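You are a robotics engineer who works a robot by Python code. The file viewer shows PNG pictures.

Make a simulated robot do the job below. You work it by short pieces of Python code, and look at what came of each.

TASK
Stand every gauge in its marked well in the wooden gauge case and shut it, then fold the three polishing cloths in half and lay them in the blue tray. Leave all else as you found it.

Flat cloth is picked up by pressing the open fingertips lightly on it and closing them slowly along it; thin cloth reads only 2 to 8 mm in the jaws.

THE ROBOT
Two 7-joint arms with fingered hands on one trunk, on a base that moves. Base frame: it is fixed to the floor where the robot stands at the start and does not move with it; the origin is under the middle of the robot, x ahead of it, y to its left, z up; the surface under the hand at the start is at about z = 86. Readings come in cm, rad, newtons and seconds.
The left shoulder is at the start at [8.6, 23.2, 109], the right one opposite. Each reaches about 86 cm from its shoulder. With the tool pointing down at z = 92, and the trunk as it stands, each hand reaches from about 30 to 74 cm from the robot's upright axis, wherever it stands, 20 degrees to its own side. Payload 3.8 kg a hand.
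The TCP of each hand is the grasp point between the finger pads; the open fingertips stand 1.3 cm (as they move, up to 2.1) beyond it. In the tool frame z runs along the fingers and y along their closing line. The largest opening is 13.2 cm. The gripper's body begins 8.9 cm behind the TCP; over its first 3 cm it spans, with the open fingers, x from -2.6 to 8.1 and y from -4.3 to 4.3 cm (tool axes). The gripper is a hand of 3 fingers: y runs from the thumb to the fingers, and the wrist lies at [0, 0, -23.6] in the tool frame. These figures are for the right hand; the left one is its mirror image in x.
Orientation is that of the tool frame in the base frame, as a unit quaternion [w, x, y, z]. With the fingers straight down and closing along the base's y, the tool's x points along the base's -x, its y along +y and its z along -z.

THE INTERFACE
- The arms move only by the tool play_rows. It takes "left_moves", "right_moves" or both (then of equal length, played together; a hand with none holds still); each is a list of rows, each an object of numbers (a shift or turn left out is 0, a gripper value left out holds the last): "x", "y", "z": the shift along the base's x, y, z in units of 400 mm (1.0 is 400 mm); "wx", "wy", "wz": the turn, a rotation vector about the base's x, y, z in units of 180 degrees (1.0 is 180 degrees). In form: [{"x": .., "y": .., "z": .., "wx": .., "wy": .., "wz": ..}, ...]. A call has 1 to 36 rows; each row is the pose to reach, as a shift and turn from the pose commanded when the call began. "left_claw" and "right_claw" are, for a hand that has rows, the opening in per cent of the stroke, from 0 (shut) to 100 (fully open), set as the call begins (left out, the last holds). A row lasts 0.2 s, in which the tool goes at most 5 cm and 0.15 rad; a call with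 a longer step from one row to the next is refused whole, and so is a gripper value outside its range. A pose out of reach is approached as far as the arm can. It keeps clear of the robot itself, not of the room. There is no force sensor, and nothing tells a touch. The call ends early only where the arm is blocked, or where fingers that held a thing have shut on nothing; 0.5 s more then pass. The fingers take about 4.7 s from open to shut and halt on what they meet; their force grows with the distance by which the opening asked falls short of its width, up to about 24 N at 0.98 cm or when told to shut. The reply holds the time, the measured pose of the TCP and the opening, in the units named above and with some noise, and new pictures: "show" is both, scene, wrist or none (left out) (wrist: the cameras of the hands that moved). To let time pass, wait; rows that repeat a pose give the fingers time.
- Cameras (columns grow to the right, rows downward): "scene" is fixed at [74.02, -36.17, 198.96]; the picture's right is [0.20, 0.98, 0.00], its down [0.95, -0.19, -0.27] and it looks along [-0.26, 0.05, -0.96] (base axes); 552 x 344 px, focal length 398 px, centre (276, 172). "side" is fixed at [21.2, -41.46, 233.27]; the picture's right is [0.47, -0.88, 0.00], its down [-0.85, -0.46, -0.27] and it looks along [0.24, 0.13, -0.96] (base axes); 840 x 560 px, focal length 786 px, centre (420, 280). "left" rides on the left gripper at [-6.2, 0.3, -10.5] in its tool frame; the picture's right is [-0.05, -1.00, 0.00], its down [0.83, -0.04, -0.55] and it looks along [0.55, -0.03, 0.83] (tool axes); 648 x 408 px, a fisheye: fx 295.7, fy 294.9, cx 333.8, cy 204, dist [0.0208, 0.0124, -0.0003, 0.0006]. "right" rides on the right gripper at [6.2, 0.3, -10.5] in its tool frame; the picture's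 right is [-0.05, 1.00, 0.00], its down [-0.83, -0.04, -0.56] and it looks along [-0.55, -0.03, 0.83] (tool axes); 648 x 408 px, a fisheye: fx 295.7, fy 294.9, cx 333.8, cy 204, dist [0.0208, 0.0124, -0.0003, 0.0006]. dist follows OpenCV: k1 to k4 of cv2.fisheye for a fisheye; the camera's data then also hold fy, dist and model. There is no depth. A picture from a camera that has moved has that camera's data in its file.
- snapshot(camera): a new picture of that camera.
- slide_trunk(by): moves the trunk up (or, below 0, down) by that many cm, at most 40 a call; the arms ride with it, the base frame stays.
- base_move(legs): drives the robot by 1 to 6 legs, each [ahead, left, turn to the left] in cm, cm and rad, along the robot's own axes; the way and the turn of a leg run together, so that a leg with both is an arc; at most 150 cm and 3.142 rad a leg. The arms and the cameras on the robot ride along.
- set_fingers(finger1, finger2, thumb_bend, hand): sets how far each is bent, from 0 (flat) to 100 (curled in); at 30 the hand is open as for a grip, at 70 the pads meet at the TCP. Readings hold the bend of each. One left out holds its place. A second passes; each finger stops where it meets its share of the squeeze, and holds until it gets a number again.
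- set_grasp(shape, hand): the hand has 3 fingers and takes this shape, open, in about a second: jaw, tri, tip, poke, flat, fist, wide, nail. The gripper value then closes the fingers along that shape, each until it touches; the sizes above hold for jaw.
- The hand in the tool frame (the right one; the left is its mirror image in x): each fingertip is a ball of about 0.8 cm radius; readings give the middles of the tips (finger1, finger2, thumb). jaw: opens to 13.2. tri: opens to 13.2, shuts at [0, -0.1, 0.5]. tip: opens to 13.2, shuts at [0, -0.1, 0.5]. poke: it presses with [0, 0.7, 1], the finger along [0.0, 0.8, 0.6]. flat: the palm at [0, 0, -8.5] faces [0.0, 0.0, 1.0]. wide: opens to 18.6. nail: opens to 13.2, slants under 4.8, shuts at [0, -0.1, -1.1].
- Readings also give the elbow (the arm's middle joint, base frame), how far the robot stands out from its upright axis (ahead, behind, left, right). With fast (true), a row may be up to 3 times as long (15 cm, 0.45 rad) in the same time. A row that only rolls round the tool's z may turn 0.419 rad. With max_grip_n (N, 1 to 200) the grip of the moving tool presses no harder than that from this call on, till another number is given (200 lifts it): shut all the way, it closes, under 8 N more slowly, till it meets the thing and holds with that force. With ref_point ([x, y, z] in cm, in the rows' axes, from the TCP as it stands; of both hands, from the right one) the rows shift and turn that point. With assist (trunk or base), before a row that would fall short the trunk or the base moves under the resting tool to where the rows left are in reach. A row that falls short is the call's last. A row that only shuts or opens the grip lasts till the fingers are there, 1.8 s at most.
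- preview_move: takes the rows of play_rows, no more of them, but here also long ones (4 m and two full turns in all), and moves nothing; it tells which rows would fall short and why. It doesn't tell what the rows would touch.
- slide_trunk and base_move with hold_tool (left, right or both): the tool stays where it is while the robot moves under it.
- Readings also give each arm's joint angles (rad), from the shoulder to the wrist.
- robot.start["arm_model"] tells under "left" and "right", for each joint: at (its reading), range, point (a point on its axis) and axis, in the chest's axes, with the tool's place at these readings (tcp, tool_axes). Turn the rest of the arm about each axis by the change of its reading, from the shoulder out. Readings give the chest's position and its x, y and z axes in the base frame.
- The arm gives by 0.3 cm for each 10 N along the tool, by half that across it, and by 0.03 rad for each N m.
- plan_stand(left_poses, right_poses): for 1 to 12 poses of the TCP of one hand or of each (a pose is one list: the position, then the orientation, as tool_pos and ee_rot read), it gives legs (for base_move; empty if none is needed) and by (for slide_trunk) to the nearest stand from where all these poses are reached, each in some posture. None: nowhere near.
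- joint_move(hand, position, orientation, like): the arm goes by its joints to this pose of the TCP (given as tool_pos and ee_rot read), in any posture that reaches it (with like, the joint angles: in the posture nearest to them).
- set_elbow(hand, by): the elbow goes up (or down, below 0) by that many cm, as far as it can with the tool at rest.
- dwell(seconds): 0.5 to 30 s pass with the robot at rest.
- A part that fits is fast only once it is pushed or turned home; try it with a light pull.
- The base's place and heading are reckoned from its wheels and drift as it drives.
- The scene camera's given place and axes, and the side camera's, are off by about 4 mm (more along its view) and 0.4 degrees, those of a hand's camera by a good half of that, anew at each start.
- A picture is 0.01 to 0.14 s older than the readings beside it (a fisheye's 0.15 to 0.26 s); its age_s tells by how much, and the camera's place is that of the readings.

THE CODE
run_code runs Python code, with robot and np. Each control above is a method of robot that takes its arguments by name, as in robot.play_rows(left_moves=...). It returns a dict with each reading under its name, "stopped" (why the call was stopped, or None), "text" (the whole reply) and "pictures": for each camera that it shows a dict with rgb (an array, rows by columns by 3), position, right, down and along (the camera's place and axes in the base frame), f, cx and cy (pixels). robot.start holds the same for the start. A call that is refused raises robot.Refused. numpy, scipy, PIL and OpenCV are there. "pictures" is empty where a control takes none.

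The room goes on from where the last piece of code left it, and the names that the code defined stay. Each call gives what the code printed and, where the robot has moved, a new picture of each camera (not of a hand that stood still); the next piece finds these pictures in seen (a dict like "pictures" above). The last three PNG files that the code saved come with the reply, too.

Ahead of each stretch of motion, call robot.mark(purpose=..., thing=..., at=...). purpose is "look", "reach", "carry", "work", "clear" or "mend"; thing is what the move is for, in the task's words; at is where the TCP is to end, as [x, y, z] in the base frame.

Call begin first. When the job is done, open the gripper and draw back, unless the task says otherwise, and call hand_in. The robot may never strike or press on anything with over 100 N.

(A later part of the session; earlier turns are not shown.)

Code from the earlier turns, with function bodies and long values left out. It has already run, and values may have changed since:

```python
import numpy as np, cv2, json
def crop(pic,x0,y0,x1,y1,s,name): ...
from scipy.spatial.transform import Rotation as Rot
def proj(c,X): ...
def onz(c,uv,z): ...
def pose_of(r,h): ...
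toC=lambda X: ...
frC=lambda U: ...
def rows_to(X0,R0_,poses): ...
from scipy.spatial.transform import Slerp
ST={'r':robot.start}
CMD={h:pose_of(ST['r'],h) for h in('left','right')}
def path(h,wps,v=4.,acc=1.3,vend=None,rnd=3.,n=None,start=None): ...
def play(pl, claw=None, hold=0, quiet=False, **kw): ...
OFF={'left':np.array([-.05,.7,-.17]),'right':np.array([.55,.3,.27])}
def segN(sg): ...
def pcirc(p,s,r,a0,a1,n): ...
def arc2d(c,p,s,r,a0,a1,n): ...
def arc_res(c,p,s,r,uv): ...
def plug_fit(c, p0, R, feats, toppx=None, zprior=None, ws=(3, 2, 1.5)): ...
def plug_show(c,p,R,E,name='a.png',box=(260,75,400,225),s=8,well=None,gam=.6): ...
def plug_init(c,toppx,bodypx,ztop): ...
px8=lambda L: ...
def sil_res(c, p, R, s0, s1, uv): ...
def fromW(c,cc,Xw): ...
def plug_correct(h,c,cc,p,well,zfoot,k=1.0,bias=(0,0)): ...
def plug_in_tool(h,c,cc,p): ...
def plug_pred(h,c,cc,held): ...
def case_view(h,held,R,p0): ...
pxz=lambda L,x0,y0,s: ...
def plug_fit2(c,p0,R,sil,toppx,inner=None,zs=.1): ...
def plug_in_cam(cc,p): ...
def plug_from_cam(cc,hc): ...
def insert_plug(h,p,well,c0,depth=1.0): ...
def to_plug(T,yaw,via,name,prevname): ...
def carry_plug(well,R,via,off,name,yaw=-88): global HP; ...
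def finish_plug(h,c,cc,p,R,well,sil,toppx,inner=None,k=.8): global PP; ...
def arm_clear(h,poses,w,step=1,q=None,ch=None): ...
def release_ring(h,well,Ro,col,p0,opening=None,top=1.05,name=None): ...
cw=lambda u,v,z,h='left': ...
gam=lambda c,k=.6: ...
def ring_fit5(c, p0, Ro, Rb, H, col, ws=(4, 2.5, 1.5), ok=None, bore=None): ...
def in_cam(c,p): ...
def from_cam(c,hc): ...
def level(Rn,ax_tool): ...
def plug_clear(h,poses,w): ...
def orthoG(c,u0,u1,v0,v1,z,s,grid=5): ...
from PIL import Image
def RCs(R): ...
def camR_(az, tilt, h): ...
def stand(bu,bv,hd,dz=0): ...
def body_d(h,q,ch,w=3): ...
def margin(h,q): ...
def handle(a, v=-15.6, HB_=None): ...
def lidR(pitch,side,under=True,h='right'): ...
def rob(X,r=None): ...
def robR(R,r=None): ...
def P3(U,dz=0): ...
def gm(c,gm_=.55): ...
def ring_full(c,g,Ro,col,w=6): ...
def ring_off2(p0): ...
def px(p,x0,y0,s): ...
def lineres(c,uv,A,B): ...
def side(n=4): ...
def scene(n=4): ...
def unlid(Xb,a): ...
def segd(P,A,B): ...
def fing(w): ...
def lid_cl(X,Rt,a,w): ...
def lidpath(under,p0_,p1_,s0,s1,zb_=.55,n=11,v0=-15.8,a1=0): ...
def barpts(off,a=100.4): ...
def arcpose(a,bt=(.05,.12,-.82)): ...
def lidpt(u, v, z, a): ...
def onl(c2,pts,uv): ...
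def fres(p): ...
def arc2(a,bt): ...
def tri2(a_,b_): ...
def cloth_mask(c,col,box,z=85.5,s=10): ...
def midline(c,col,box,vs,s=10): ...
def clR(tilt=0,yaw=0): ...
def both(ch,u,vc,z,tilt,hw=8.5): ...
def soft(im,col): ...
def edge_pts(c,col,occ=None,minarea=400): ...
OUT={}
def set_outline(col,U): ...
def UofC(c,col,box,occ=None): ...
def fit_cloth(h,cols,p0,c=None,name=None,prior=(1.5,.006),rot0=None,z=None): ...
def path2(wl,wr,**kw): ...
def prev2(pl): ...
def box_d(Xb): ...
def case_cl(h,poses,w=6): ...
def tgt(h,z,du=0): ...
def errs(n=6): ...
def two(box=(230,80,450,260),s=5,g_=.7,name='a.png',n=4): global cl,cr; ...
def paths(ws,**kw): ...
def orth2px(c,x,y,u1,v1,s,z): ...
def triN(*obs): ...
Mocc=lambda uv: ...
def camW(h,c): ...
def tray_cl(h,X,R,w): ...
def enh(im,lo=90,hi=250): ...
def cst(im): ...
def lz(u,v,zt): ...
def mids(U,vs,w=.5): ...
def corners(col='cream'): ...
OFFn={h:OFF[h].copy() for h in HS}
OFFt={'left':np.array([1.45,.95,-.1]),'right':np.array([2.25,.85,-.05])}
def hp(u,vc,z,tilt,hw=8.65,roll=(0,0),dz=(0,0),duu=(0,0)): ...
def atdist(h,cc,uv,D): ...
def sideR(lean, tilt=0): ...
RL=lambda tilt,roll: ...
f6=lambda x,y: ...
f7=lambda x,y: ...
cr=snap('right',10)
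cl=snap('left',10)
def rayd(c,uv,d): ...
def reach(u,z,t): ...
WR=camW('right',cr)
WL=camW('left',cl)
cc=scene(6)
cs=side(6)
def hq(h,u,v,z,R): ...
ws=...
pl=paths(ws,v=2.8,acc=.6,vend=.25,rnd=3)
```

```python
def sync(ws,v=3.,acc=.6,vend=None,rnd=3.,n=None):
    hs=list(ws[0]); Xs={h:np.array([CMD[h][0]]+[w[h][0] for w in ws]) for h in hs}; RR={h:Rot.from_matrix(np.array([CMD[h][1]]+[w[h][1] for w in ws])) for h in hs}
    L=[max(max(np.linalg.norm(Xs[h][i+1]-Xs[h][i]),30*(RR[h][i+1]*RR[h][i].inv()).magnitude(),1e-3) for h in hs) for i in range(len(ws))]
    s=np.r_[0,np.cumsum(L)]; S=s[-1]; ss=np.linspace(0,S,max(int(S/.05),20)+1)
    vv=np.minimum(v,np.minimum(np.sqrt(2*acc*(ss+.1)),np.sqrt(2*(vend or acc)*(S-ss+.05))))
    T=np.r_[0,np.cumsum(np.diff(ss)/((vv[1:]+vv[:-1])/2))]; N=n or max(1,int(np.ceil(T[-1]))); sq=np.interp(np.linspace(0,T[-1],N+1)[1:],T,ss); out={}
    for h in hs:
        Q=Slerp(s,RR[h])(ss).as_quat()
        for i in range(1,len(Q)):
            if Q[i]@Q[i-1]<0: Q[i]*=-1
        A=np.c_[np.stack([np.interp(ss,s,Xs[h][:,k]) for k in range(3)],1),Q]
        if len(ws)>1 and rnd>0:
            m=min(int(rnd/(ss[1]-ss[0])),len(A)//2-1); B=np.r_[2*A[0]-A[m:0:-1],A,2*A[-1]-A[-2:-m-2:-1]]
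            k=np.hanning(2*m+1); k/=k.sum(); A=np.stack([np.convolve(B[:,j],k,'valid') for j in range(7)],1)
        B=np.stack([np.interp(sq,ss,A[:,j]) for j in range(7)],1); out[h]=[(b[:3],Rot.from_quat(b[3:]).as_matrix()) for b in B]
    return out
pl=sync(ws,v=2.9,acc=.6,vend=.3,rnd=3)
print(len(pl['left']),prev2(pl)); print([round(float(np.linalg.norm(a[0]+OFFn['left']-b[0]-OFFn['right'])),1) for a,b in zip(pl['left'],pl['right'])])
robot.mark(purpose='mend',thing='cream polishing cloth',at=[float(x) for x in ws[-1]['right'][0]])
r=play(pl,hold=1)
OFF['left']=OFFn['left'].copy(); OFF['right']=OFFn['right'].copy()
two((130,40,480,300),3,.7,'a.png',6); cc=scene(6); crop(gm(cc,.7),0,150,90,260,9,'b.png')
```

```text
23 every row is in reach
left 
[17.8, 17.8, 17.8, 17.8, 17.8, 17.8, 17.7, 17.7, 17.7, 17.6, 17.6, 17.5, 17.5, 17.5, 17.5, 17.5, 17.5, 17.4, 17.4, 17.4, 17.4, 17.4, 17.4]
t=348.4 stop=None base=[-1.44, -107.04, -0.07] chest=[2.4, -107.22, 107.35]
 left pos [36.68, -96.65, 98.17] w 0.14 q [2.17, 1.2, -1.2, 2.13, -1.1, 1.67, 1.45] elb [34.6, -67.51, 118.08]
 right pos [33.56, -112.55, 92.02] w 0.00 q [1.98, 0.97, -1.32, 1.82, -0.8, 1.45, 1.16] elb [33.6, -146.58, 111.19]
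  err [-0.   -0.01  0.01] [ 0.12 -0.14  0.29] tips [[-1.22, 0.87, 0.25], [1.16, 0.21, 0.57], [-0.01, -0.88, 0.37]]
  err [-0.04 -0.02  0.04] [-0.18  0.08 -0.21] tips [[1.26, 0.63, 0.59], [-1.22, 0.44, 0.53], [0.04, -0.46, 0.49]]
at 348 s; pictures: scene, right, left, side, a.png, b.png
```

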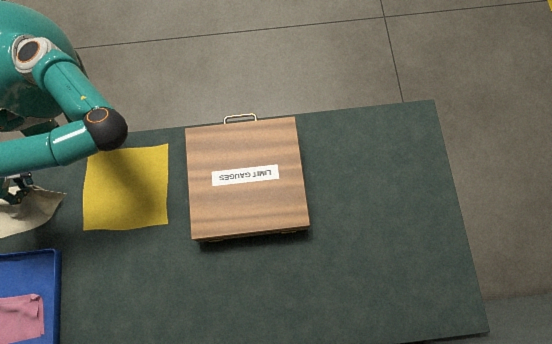

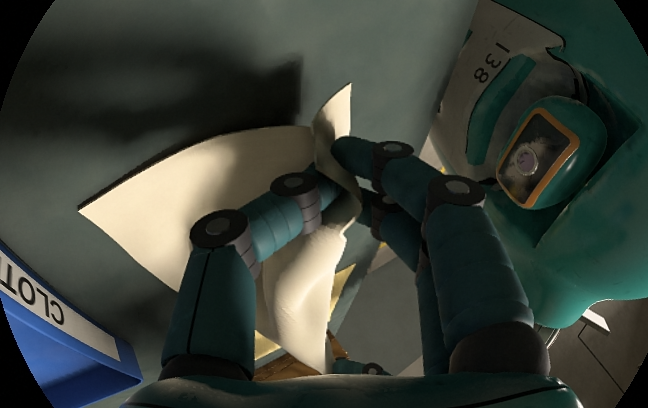

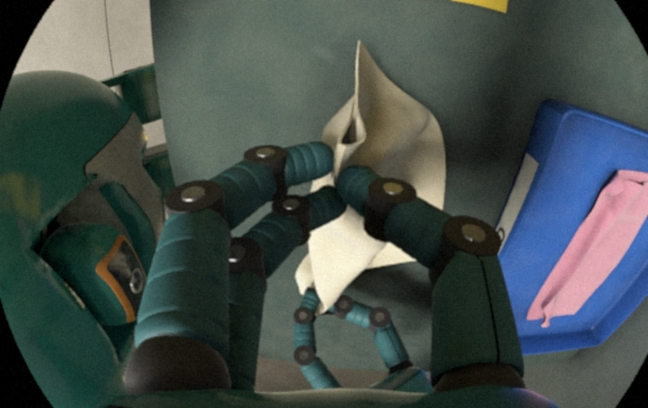

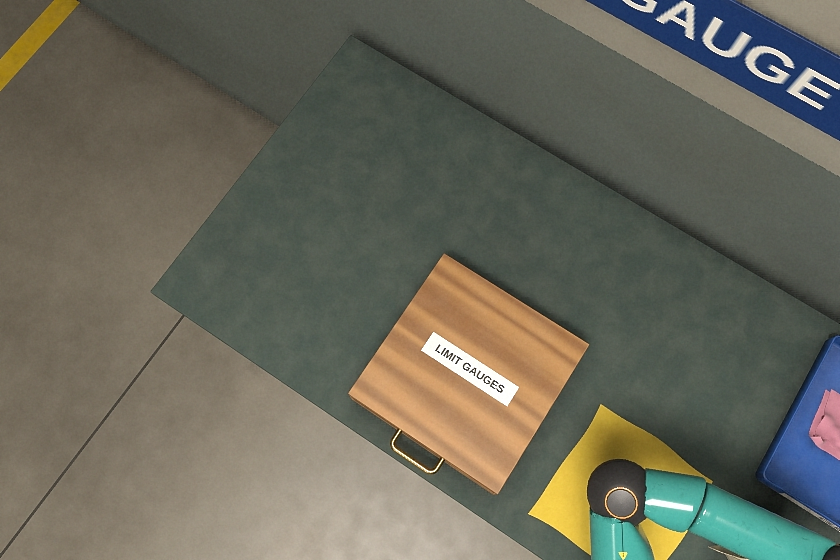

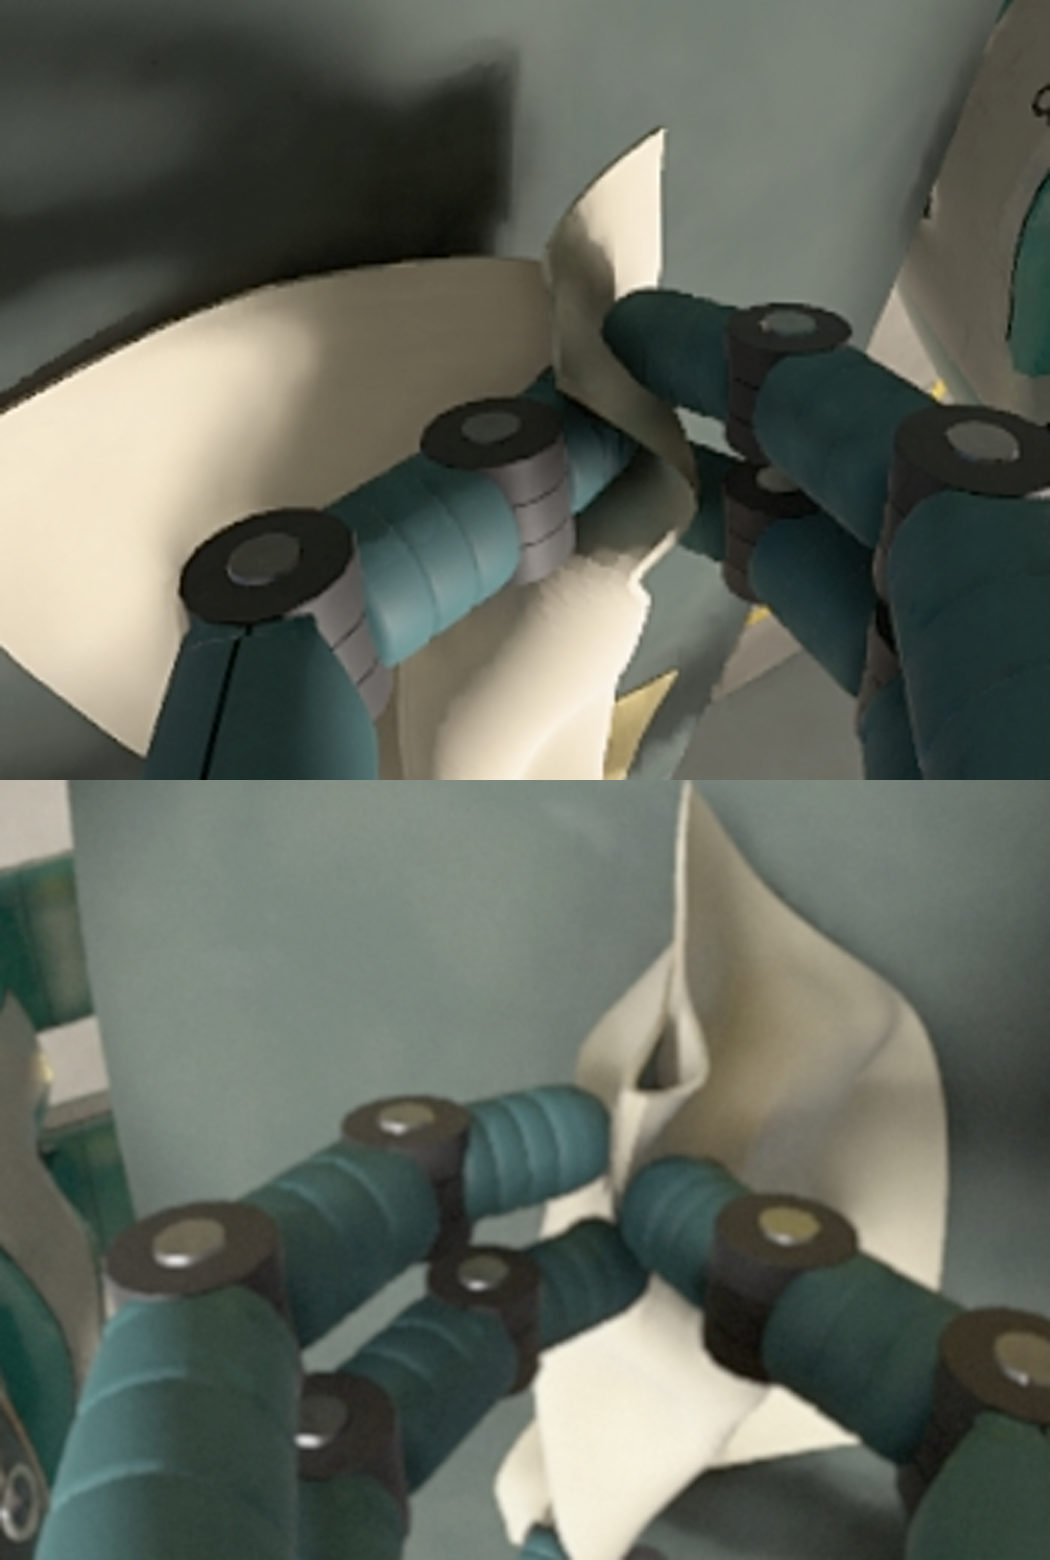

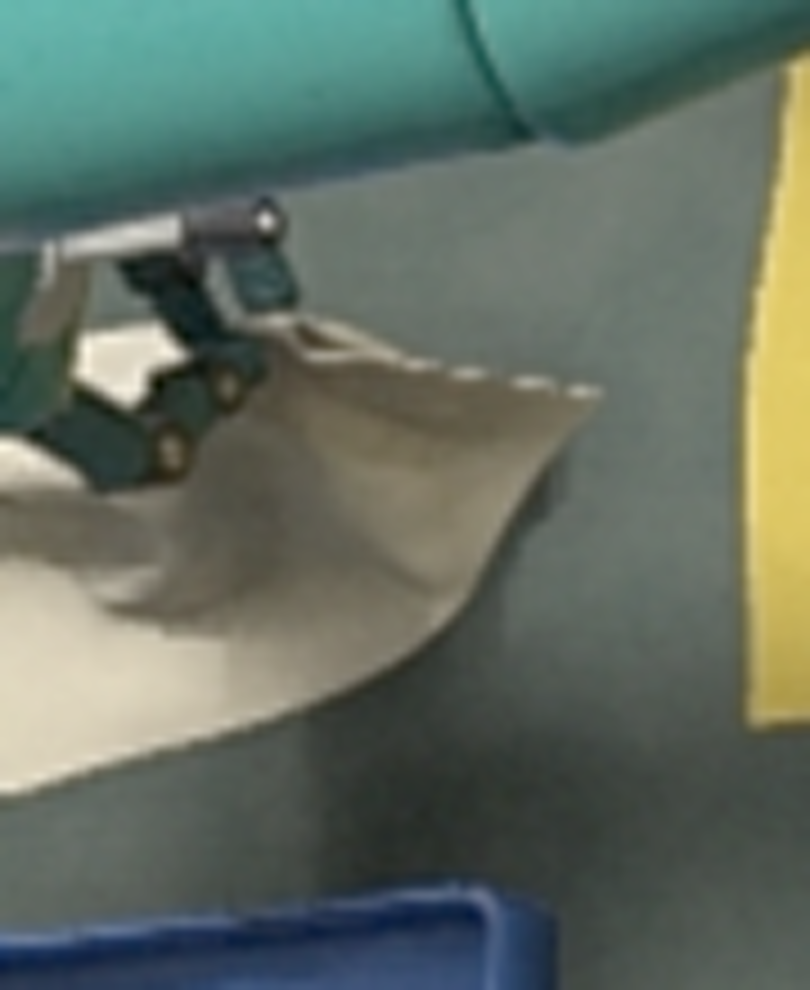

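```python
WR=camW('right',cr); WL=camW('left',cl)
crop(gm(cl,.7),280,230,400,340,9,'a.png')
print('near',triN((WR,(351,82)),(WL,(302.5,295))))
print('far',toC(onz(WR,(78,210),85.6)))
print([toC(onz(WR,p,85.7)).round(1) for p in [(130,175),(180,149),(230,132),(270,126),(310,127)]])
print('shadow',[toC(onz(WR,p,85.4)).round(1) for p in [(301,56),(298,110),(270,72)]])
print('L edge',[toC(onz(WL,p,85.7)).round(1) for p in [(415,260),(365,269),(445,160),(432,113),(360,41)]])
```

```text
near (array([  9.5, -92.2,  88.9]), array([-1.8,  0.3, -3.8,  2.2]))
far [ 23.49 -87.41  85.6 ]
[array([ 20. , -88.3,  85.7]), array([ 17.1, -88.8,  85.7]), array([ 14.3, -88.8,  85.7]), array([ 11.9, -88.5,  85.7]), array([  9.2, -87.6,  85.7])]
shadow [array([ 10.1, -92.3,  85.4]), array([ 10. , -88.9,  85.4]), array([ 11.8, -91.7,  85.4])]
L edge [array([ 21.5, -88.2,  85.7]), array([ 16.3, -90.1,  85.7]), array([ 21.5, -76.3,  85.7]), array([ 19.5, -72.4,  85.7]), array([ 13.3, -67.6,  85.7])]
at 348 s; pictures: a.png
```

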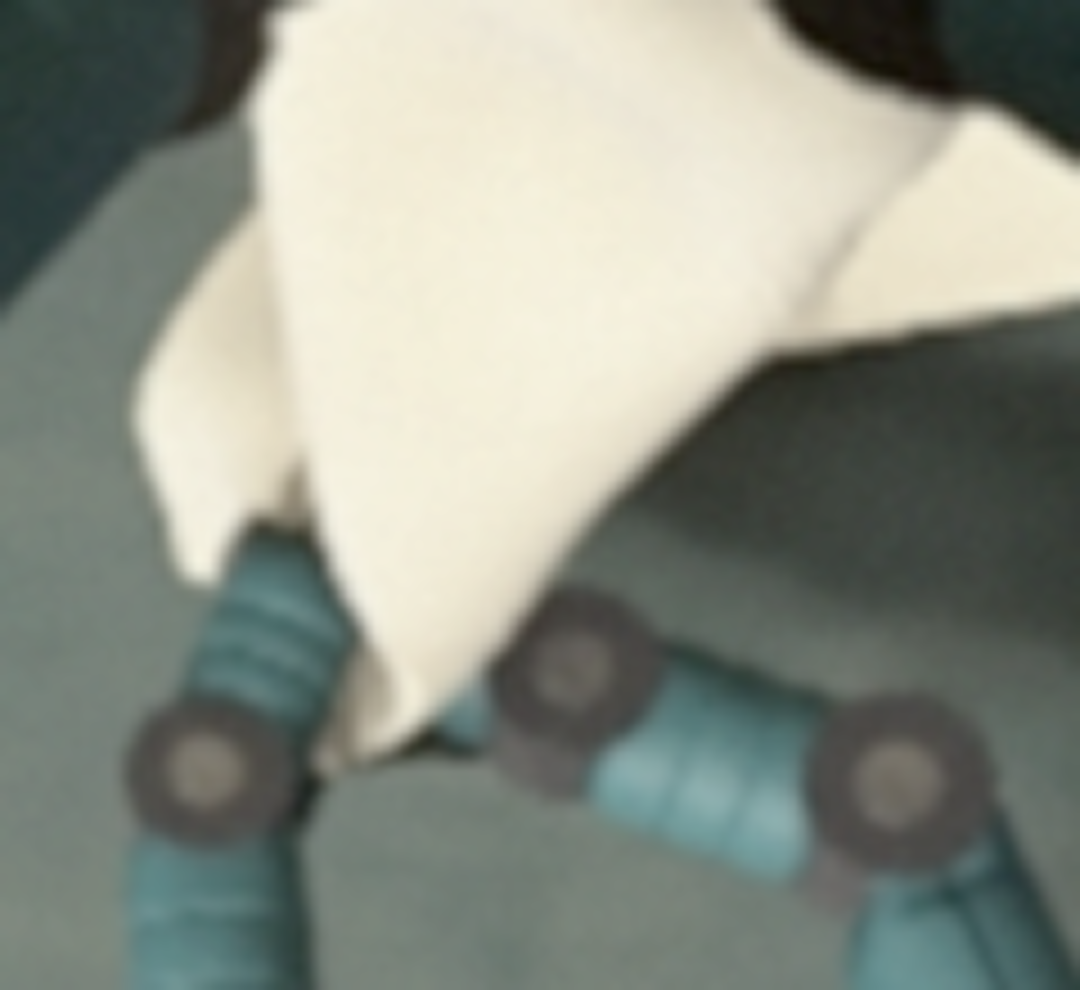

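```python
ws=[{'left':hq('left',12.2,-73.2,96.4,clR(-5)),'right':hq('right',10.7,-88.9,89.7,sideR(11,-40))},
    {'left':hq('left',11.8,-73.2,95.3,clR(-4)),'right':hq('right',9.6,-88.4,88.3,sideR(5,-28))},
    {'left':hq('left',11.5,-73.2,94.6,clR(-3)),'right':hq('right',8.9,-88.2,87.65,sideR(0,-6))}]
pl=sync(ws,v=2.2,acc=.7,vend=.7,rnd=1.5)
print(len(pl['left']),prev2(pl)); print([round(float(np.linalg.norm(a[0]+OFFn['left']-b[0]-OFFn['right'])),1) for a,b in zip(pl['left'],pl['right'])])
print([tray_cl('right',X,R,0)[0]+.3 for X,R in pl['right']])
robot.mark(purpose='mend',thing='cream polishing cloth',at=[float(x) for x in ws[-1]['right'][0]])
r=play(pl,hold=0)
two((100,40,480,300),3,.7,'a.png',6)
```

```text
13 every row is in reach
left 
[17.4, 17.3, 17.2, 17.1, 17.0, 16.9, 16.9, 16.8, 16.8, 16.8, 16.8, 16.7, 16.7]
[4.23, 3.4899999999999998, 2.46, 1.8900000000000001, 1.46, 1.03, 0.8200000000000001, 0.72, 0.64, 0.55, 0.48, 0.44, 0.42]
t=351.5 stop=None base=[-1.44, -107.03, -0.07] chest=[2.34, -107.18, 107.46]
 left pos [35.52, -96.75, 94.86] w 0.14 q [2.12, 1.2, -1.22, 2.24, -1.19, 1.59, 1.52] elb [34.81, -67.1, 116.91]
 right pos [30.47, -110.93, 88.05] w 0.00 q [2.26, 0.83, -1.52, 2.19, -1.26, 1.3, 1.8] elb [34.81, -140.42, 118.09]
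  err [-0.05 -0.01  0.  ] [ 0.04 -0.08  0.21] tips [[-1.22, 0.87, 0.25], [1.16, 0.21, 0.57], [-0.01, -0.88, 0.37]]
  err [0.06 0.12 0.42] [ 0.3  -0.25 -0.13] tips [[1.26, 0.63, 0.59], [-1.22, 0.44, 0.53], [0.05, -0.47, 0.43]]
at 351 s; pictures: scene, right, left, side, a.png
```

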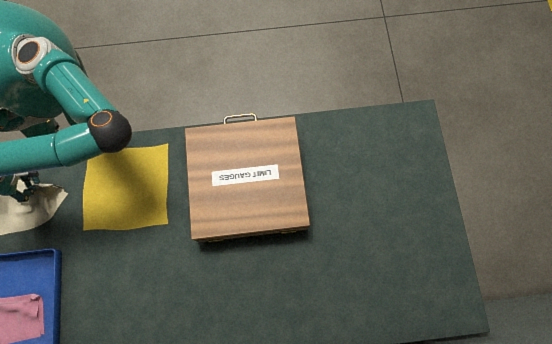

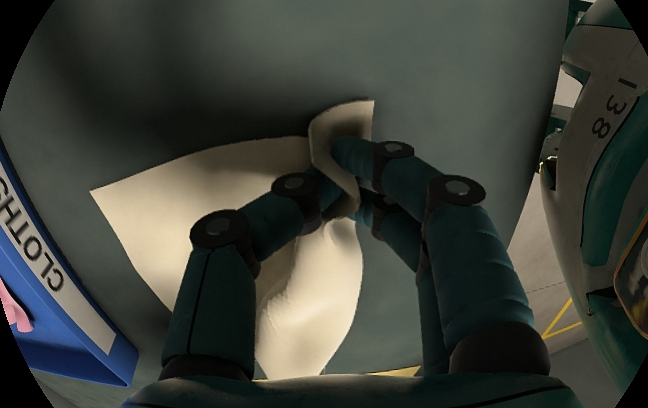

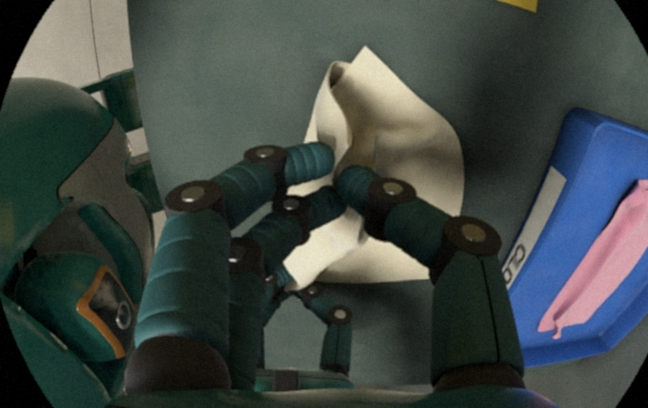

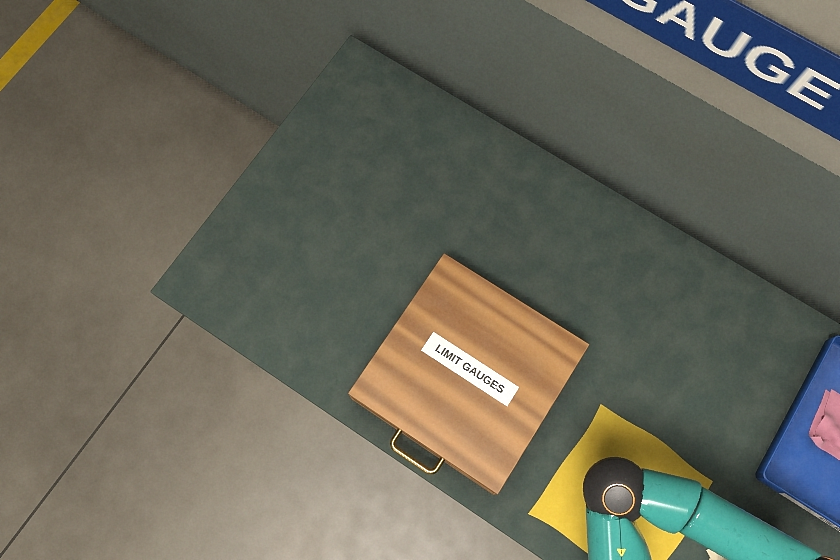

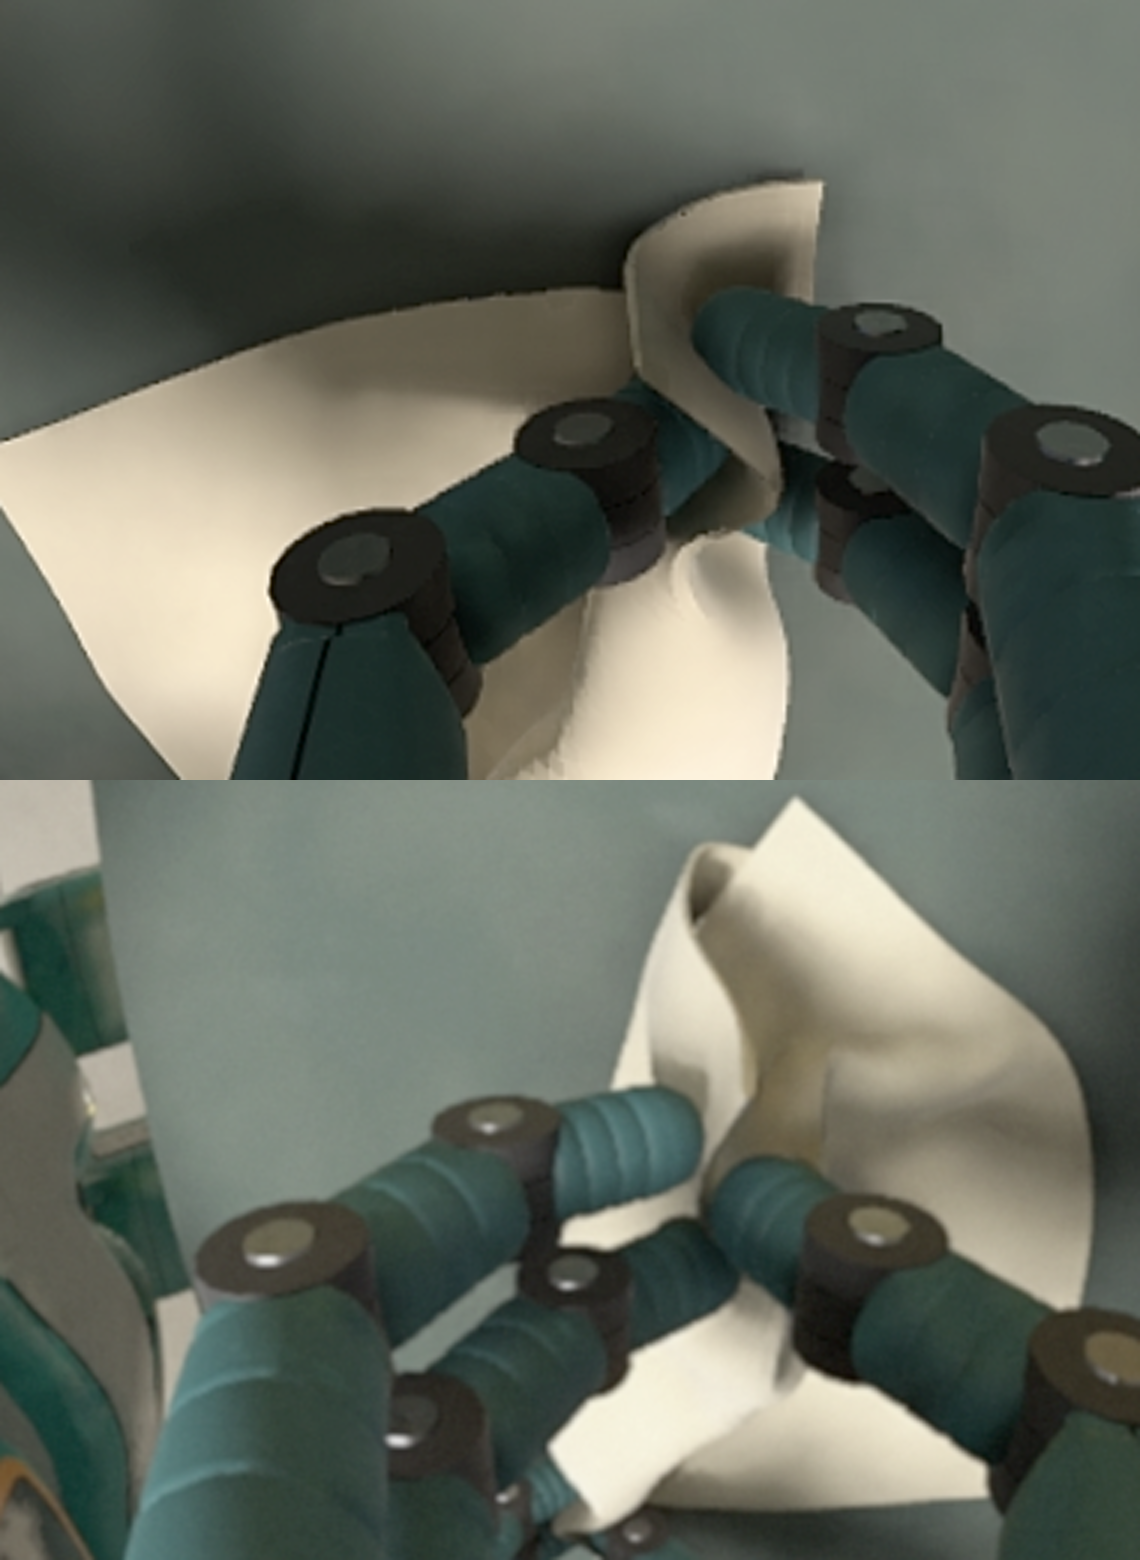

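```python
WR=camW('right',cr); WL=camW('left',cl)
print('near',toC(onz(WR,(374,100),85.7)),'far',toC(onz(WR,(90,191),85.6)))
print([toC(onz(WR,p,85.6)).round(1) for p in [(150,168),(200,151),(250,139),(285,136),(308,137)]])
print('side',[toC(onz(WR,p,85.6)).round(1) for p in [(135,268),(175,318)]])
print('L',[toC(onz(WL,p,85.6)).round(1) for p in [(430,280),(330,282),(463,190),(450,125),(365,45)]])
print(toC(pose_of(ST['r'],'right')[0]+OFF['right']))
crop(gm(cr,.55),270,80,420,260,7,'a.png')
```

```text
near [  6.72 -90.98  85.7 ] far [ 22.82 -88.05  85.6 ]
[array([ 18.1, -88.8,  85.6]), array([ 15.1, -89.3,  85.6]), array([ 12.5, -89.6,  85.6]), array([ 10.9, -89.5,  85.6]), array([  9.8, -89.4,  85.6])]
side [array([ 22.6, -81.8,  85.6]), array([ 21.9, -76. ,  85.6])]
L [array([ 21.8, -88.4,  85.6]), array([ 11.8, -89.4,  85.6]), array([ 21.8, -77.7,  85.6]), array([ 19.3, -72.6,  85.6]), array([ 12.8, -67.9,  85.6])]
[  8.95 -88.07  88.07]
at 351 s; pictures: a.png
```

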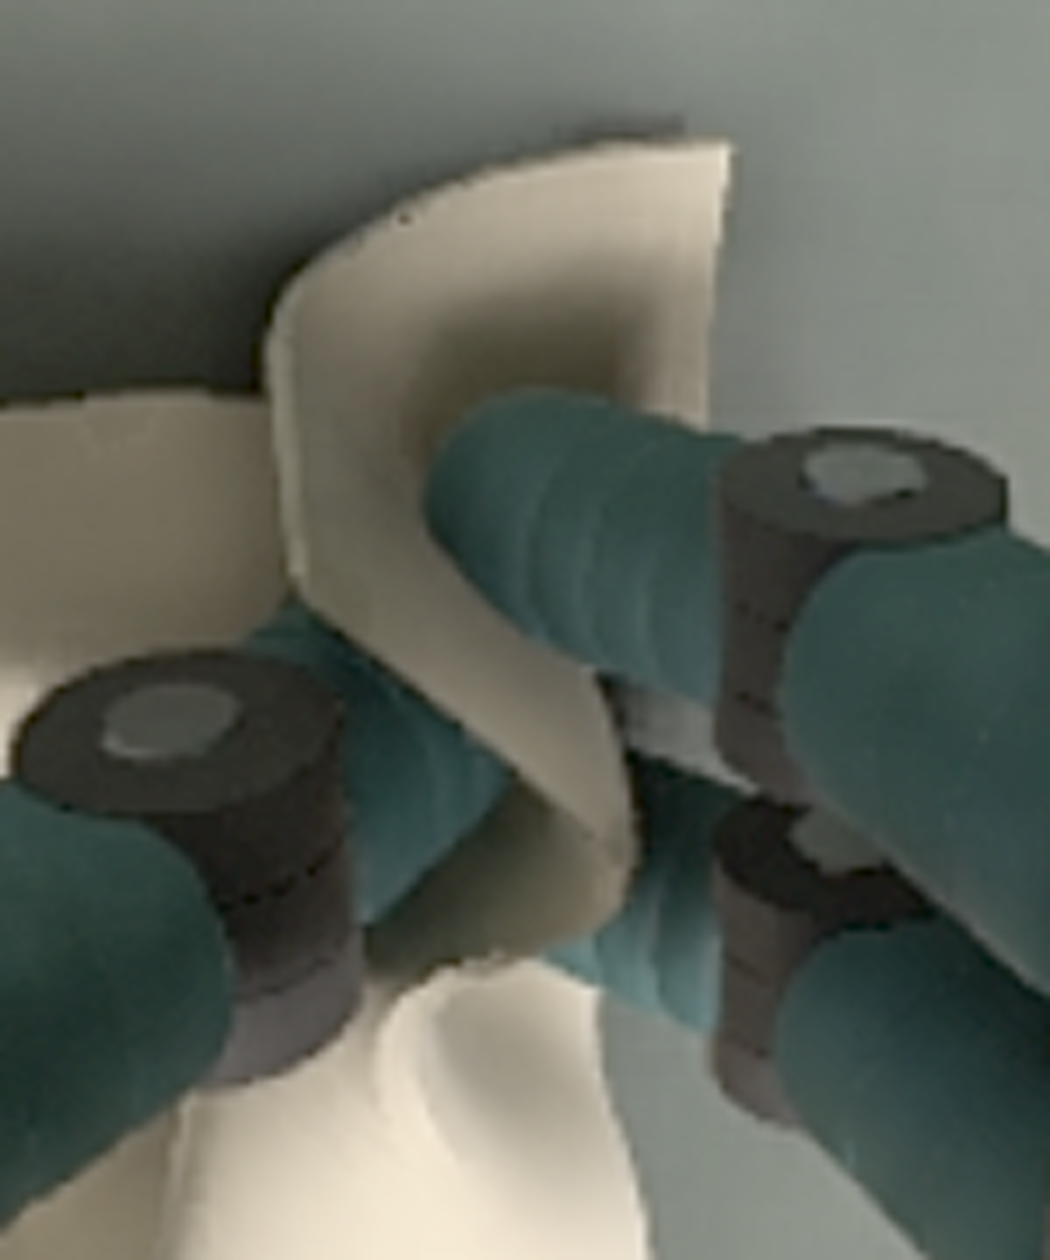

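```python
robot.mark(purpose='mend',thing='cream polishing cloth',at=[float(x) for x in cw(10.6,-87,91,'right')])
pa=path('right',[(cw(8.3,-88.1,88.5,'right'),sideR(0,-9)),(cw(4.9,-87.9,88.2,'right'),sideR(0,-14))],v=1.4,acc=.7,rnd=1)
print(robot.preview_move(right_moves=rows_to(*CMD['right'],pa))['text'][:120])
r=play({'right':pa})
pb=path('right',[(cw(4.2,-87.9,88.4,'right'),sideR(0,-14))],n=4)
pb+=path('right',[(cw(4.6,-88.2,91.5,'right'),sideR(0,-10)),(cw(10.3,-87.6,91.3,'right'),sideR(0,-.3))],v=2.2,acc=.8,rnd=2,start=pb[-1])
r=play({'right':pb},claw={'right':4.7})
two((100,20,520,300),2.6,.65,'a.png',6)
```

```text
every row is in reach
right fingertips at the last pose, as now bent (base frame): [[25.6, -111.6, 87.7], [26.0, -109.2,
t=352.8 stop=None base=[-1.44, -107.04, -0.07] chest=[2.37, -107.22, 107.45]
 right pos [26.43, -110.45, 88.24] w 0.00 q [2.22, 0.81, -1.48, 2.2, -1.15, 1.29, 1.8] elb [35.2, -140.1, 117.0]
  err [-0.02 -0.03  0.06] [ 0.04  0.15 -0.23] tips [[1.26, 0.63, 0.59], [-1.22, 0.44, 0.53], [0.05, -0.47, 0.43]]
t=355.2 stop=None base=[-1.44, -107.04, -0.07] chest=[2.43, -107.2, 107.29]
 right pos [31.93, -110.54, 91.37] w 4.82 q [2.35, 0.83, -1.49, 2.18, -1.26, 1.35, 1.83] elb [34.0, -139.9, 120.69]
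  err [0.07 0.03 0.09] [ 0.05 -0.38 -0.11] tips [[1.21, 3.08, 0.49], [-1.23, 3.21, 0.49], [0.06, -3.29, 0.38]]
at 355 s; pictures: scene, right, side, a.png
```

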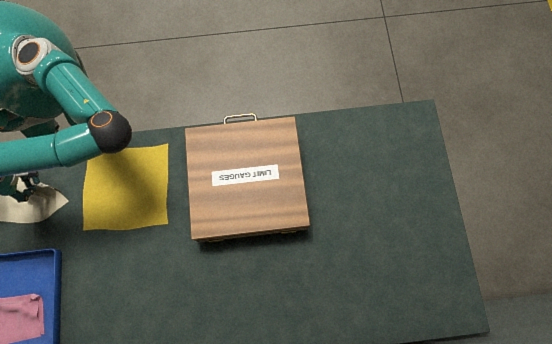

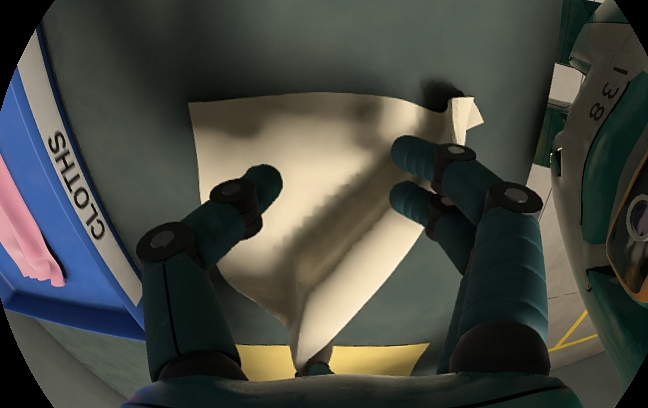

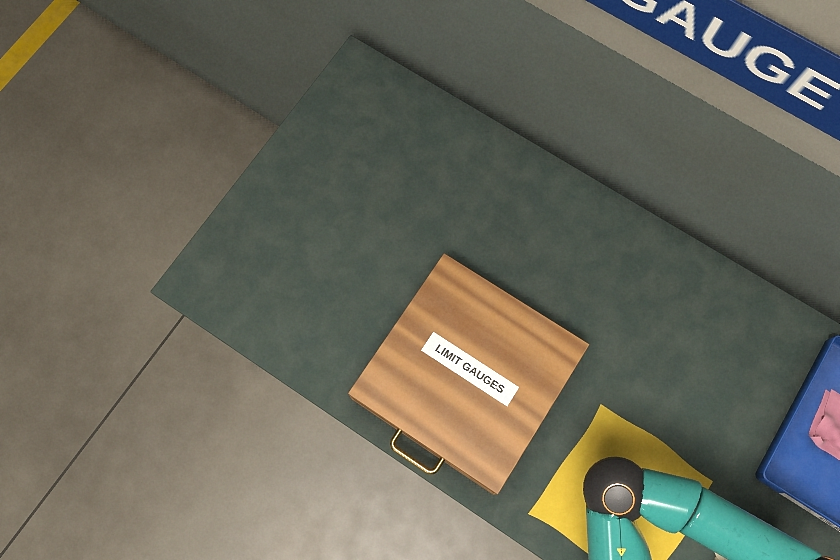

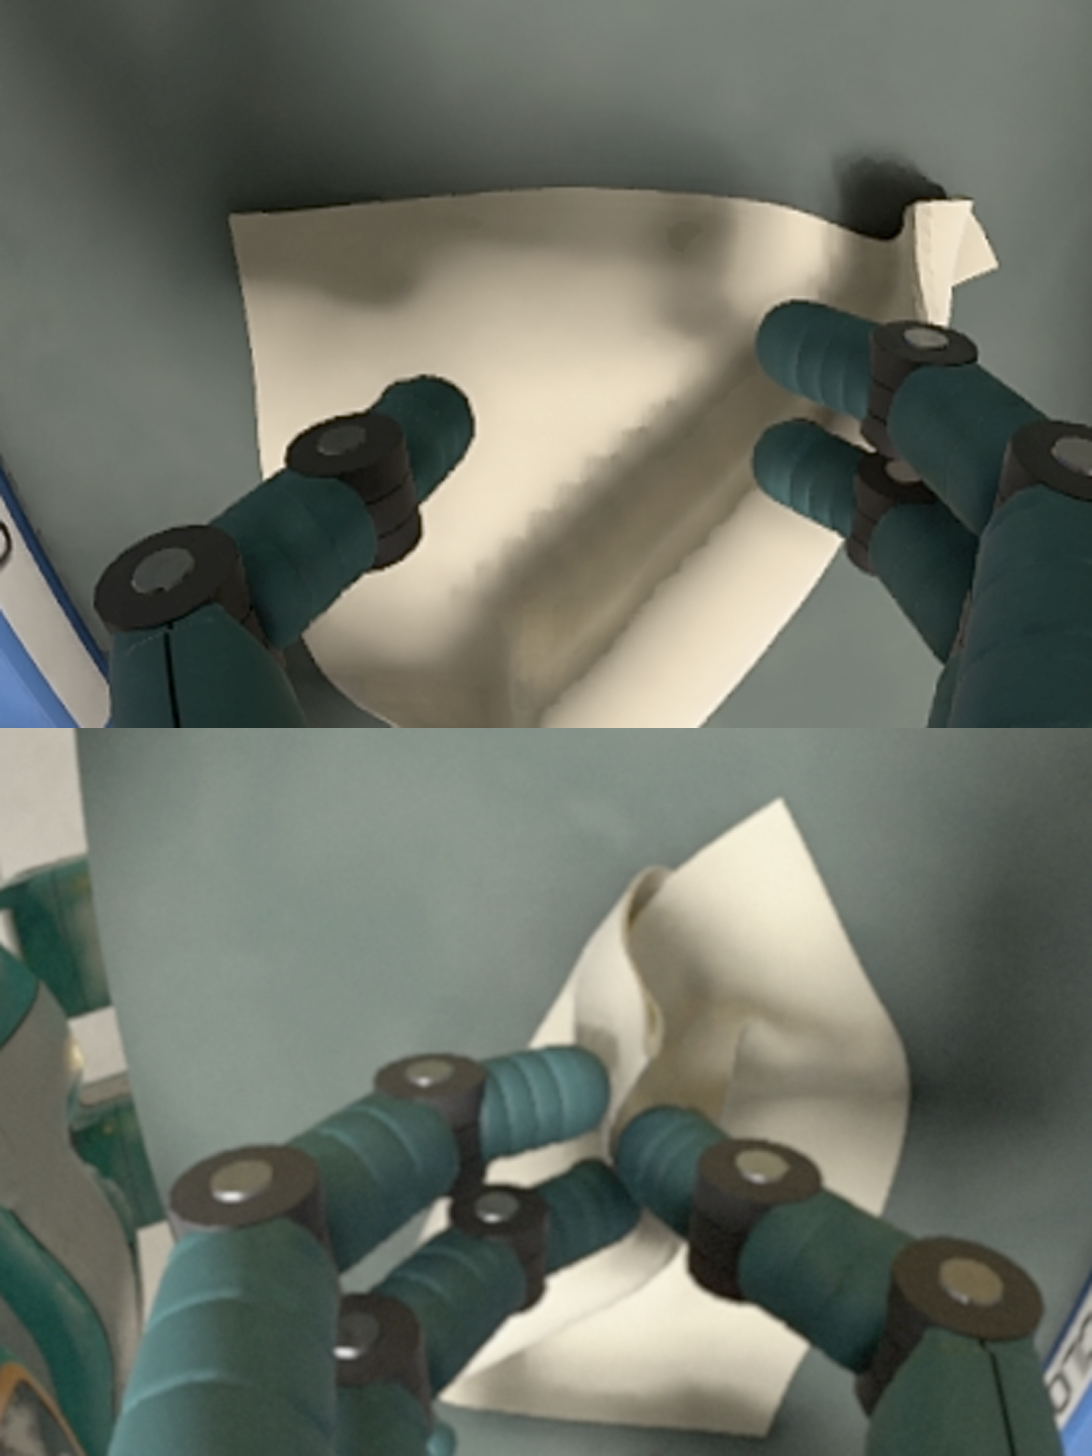

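```python
WR=camW('right',cr); WL=camW('left',cl)
g=lambda x,y:(100+(x+.5)/2.6-.5,20+(y+.5)/2.6-.5)
P=np.array([toC(onz(WR,g(*p),85.55)) for p in [(229,214),(330,209),(430,197),(500,191),(570,187),(650,190),(720,194),(780,204),(830,224),(880,240)]])
print(np.c_[P,np.r_[0,np.cumsum(np.linalg.norm(np.diff(P,axis=0),axis=1))]].round(2))
print('near corner',toC(onz(WR,g(998,265),85.6)),'ridge end',toC(onz(WR,g(940,202),87.3)))
print('far side',[toC(onz(WR,g(*p),85.55)).round(1) for p in [(250,350),(262,470)]])
print('valley',[toC(onz(WR,g(*p),85.55)).round(1) for p in [(820,330),(720,430),(620,510),(520,600)]])
print('L corner',toC(onz(WL,g(767,1436-728),85.55)),triN((WR,g(229,214)),(WL,g(767,1436-728))))
im=orthoG(gm(WR,.65),-3,25,-94,-72,85.55,36); Image.fromarray(im).save('a.png')
print(OUT['cream'][0].shape); 
c4=cv2.minAreaRect(OUT['cream'][0].astype(np.float32)); print(c4)
```

```text
[[ 18.91 -90.5   85.55   0.  ]
 [ 16.4  -90.26  85.55   2.52]
 [ 14.08 -90.27  85.55   4.83]
 [ 12.55 -90.26  85.55   6.37]
 [ 11.05 -90.24  85.55   7.87]
 [  9.36 -90.09  85.55   9.56]
 [  7.86 -89.96  85.55  11.07]
 [  6.54 -89.72  85.55  12.41]
 [  5.39 -89.27  85.55  13.65]
 [  4.17 -88.91  85.55  14.91]]
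near corner [  1.09 -88.39  85.6 ] ridge end [  3.59 -90.28  87.3 ]
far side [array([ 19.3, -87. ,  85.6]), array([ 20. , -83.5,  85.6])]
valley [array([  5.4, -86.7,  85.6]), array([  7.8, -84. ,  85.6]), array([ 10.3, -81.7,  85.6]), array([ 13.4, -78.6,  85.6])]
L corner [ 18.62 -90.48  85.55] (array([ 18.8, -90.5,  85.6]), array([ 1. , -0.1,  1.6,  0.8]))
(1296, 2)
((12.773431777954102, -82.5020980834961), (25.105730056762695, 24.836833953857422), 0.513573408126831)
at 355 s; pictures: a.png
```

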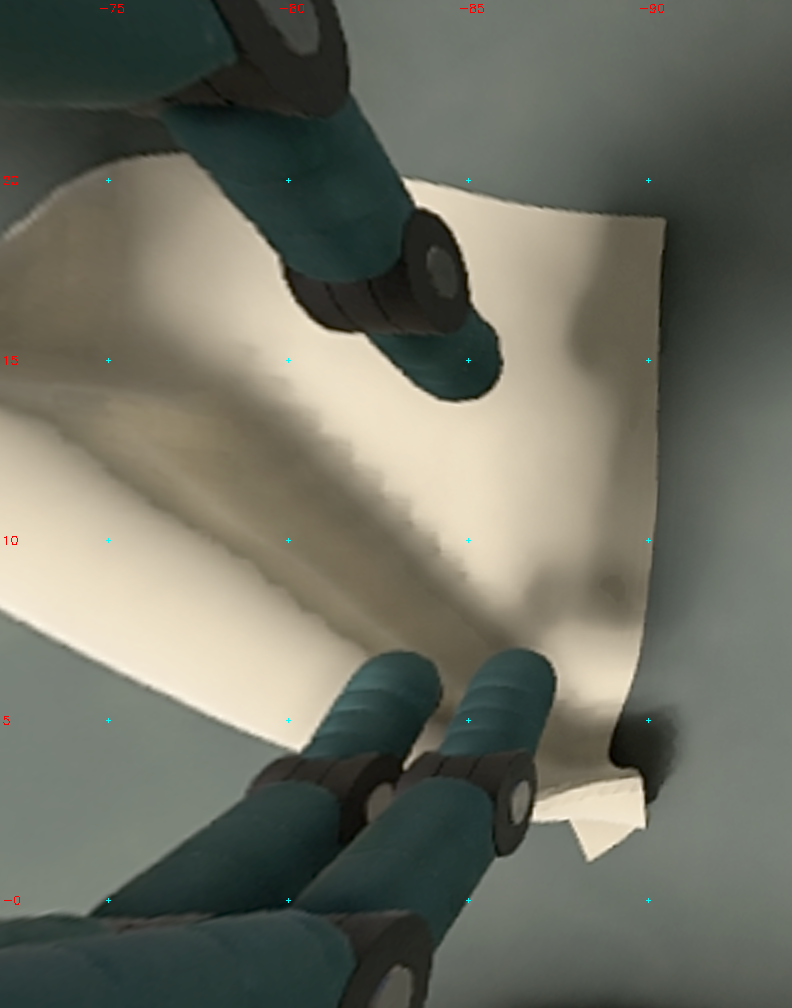

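```python
ws=[{'left':hq('left',4.0,-73.6,91.8,clR(-12)),'right':hq('right',10.0,-87.8,89.6,sideR(0,-.3))}]
pl=sync(ws,v=1.6,acc=.6)
print(len(pl['left']),prev2(pl))
print(prev2(sync(ws+[{'left':ws[0]['left'],'right':hq('right',6.5,-87.6,87.2,clR(-.3,-8))}])))
```

```text
7 every row is in reach
left 
every row is in reach
left
at 355 s; pictures: scene, side
```

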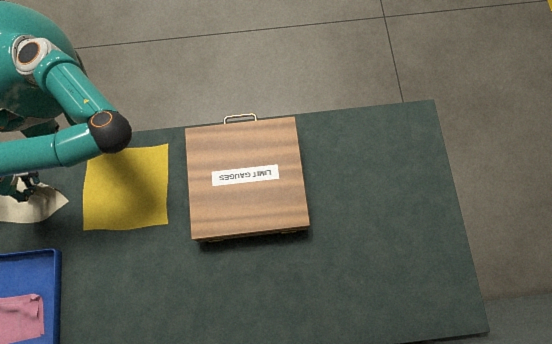

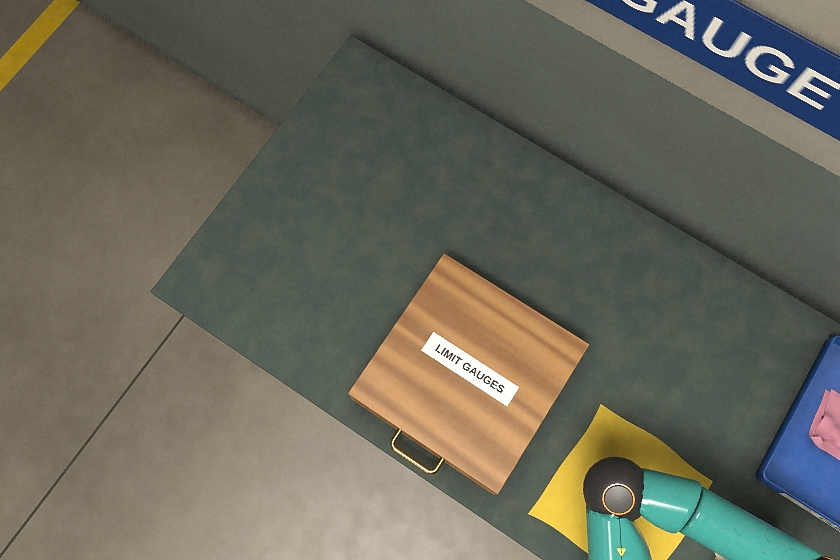

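```python
robot.mark(purpose='mend',thing='cream polishing cloth',at=[float(x) for x in ws[0]['left'][0]])
r=play({'left':pl['left']})
two((100,20,520,330),2.6,.65,'a.png',6)
WR1=WR; WR=camW('right',cr); WL=camW('left',cl)
im=orthoG(gm(WR,.65),-3,25,-94,-72,85.55,36); Image.fromarray(im).save('b.png')
```

```text
t=357.1 stop=None base=[-1.44, -107.04, -0.07] chest=[2.42, -107.19, 107.32]
 left pos [28.01, -96.5, 92.02] w 0.14 q [2.08, 1.19, -1.24, 2.4, -1.09, 1.51, 1.65] elb [35.21, -67.2, 115.7]
  err [-0.05  0.01 -0.04] [0.16 0.02 0.17] tips [[-1.22, 0.87, 0.25], [1.16, 0.21, 0.57], [-0.01, -0.88, 0.37]]
at 357 s; pictures: scene, left, side, a.png, b.png
```

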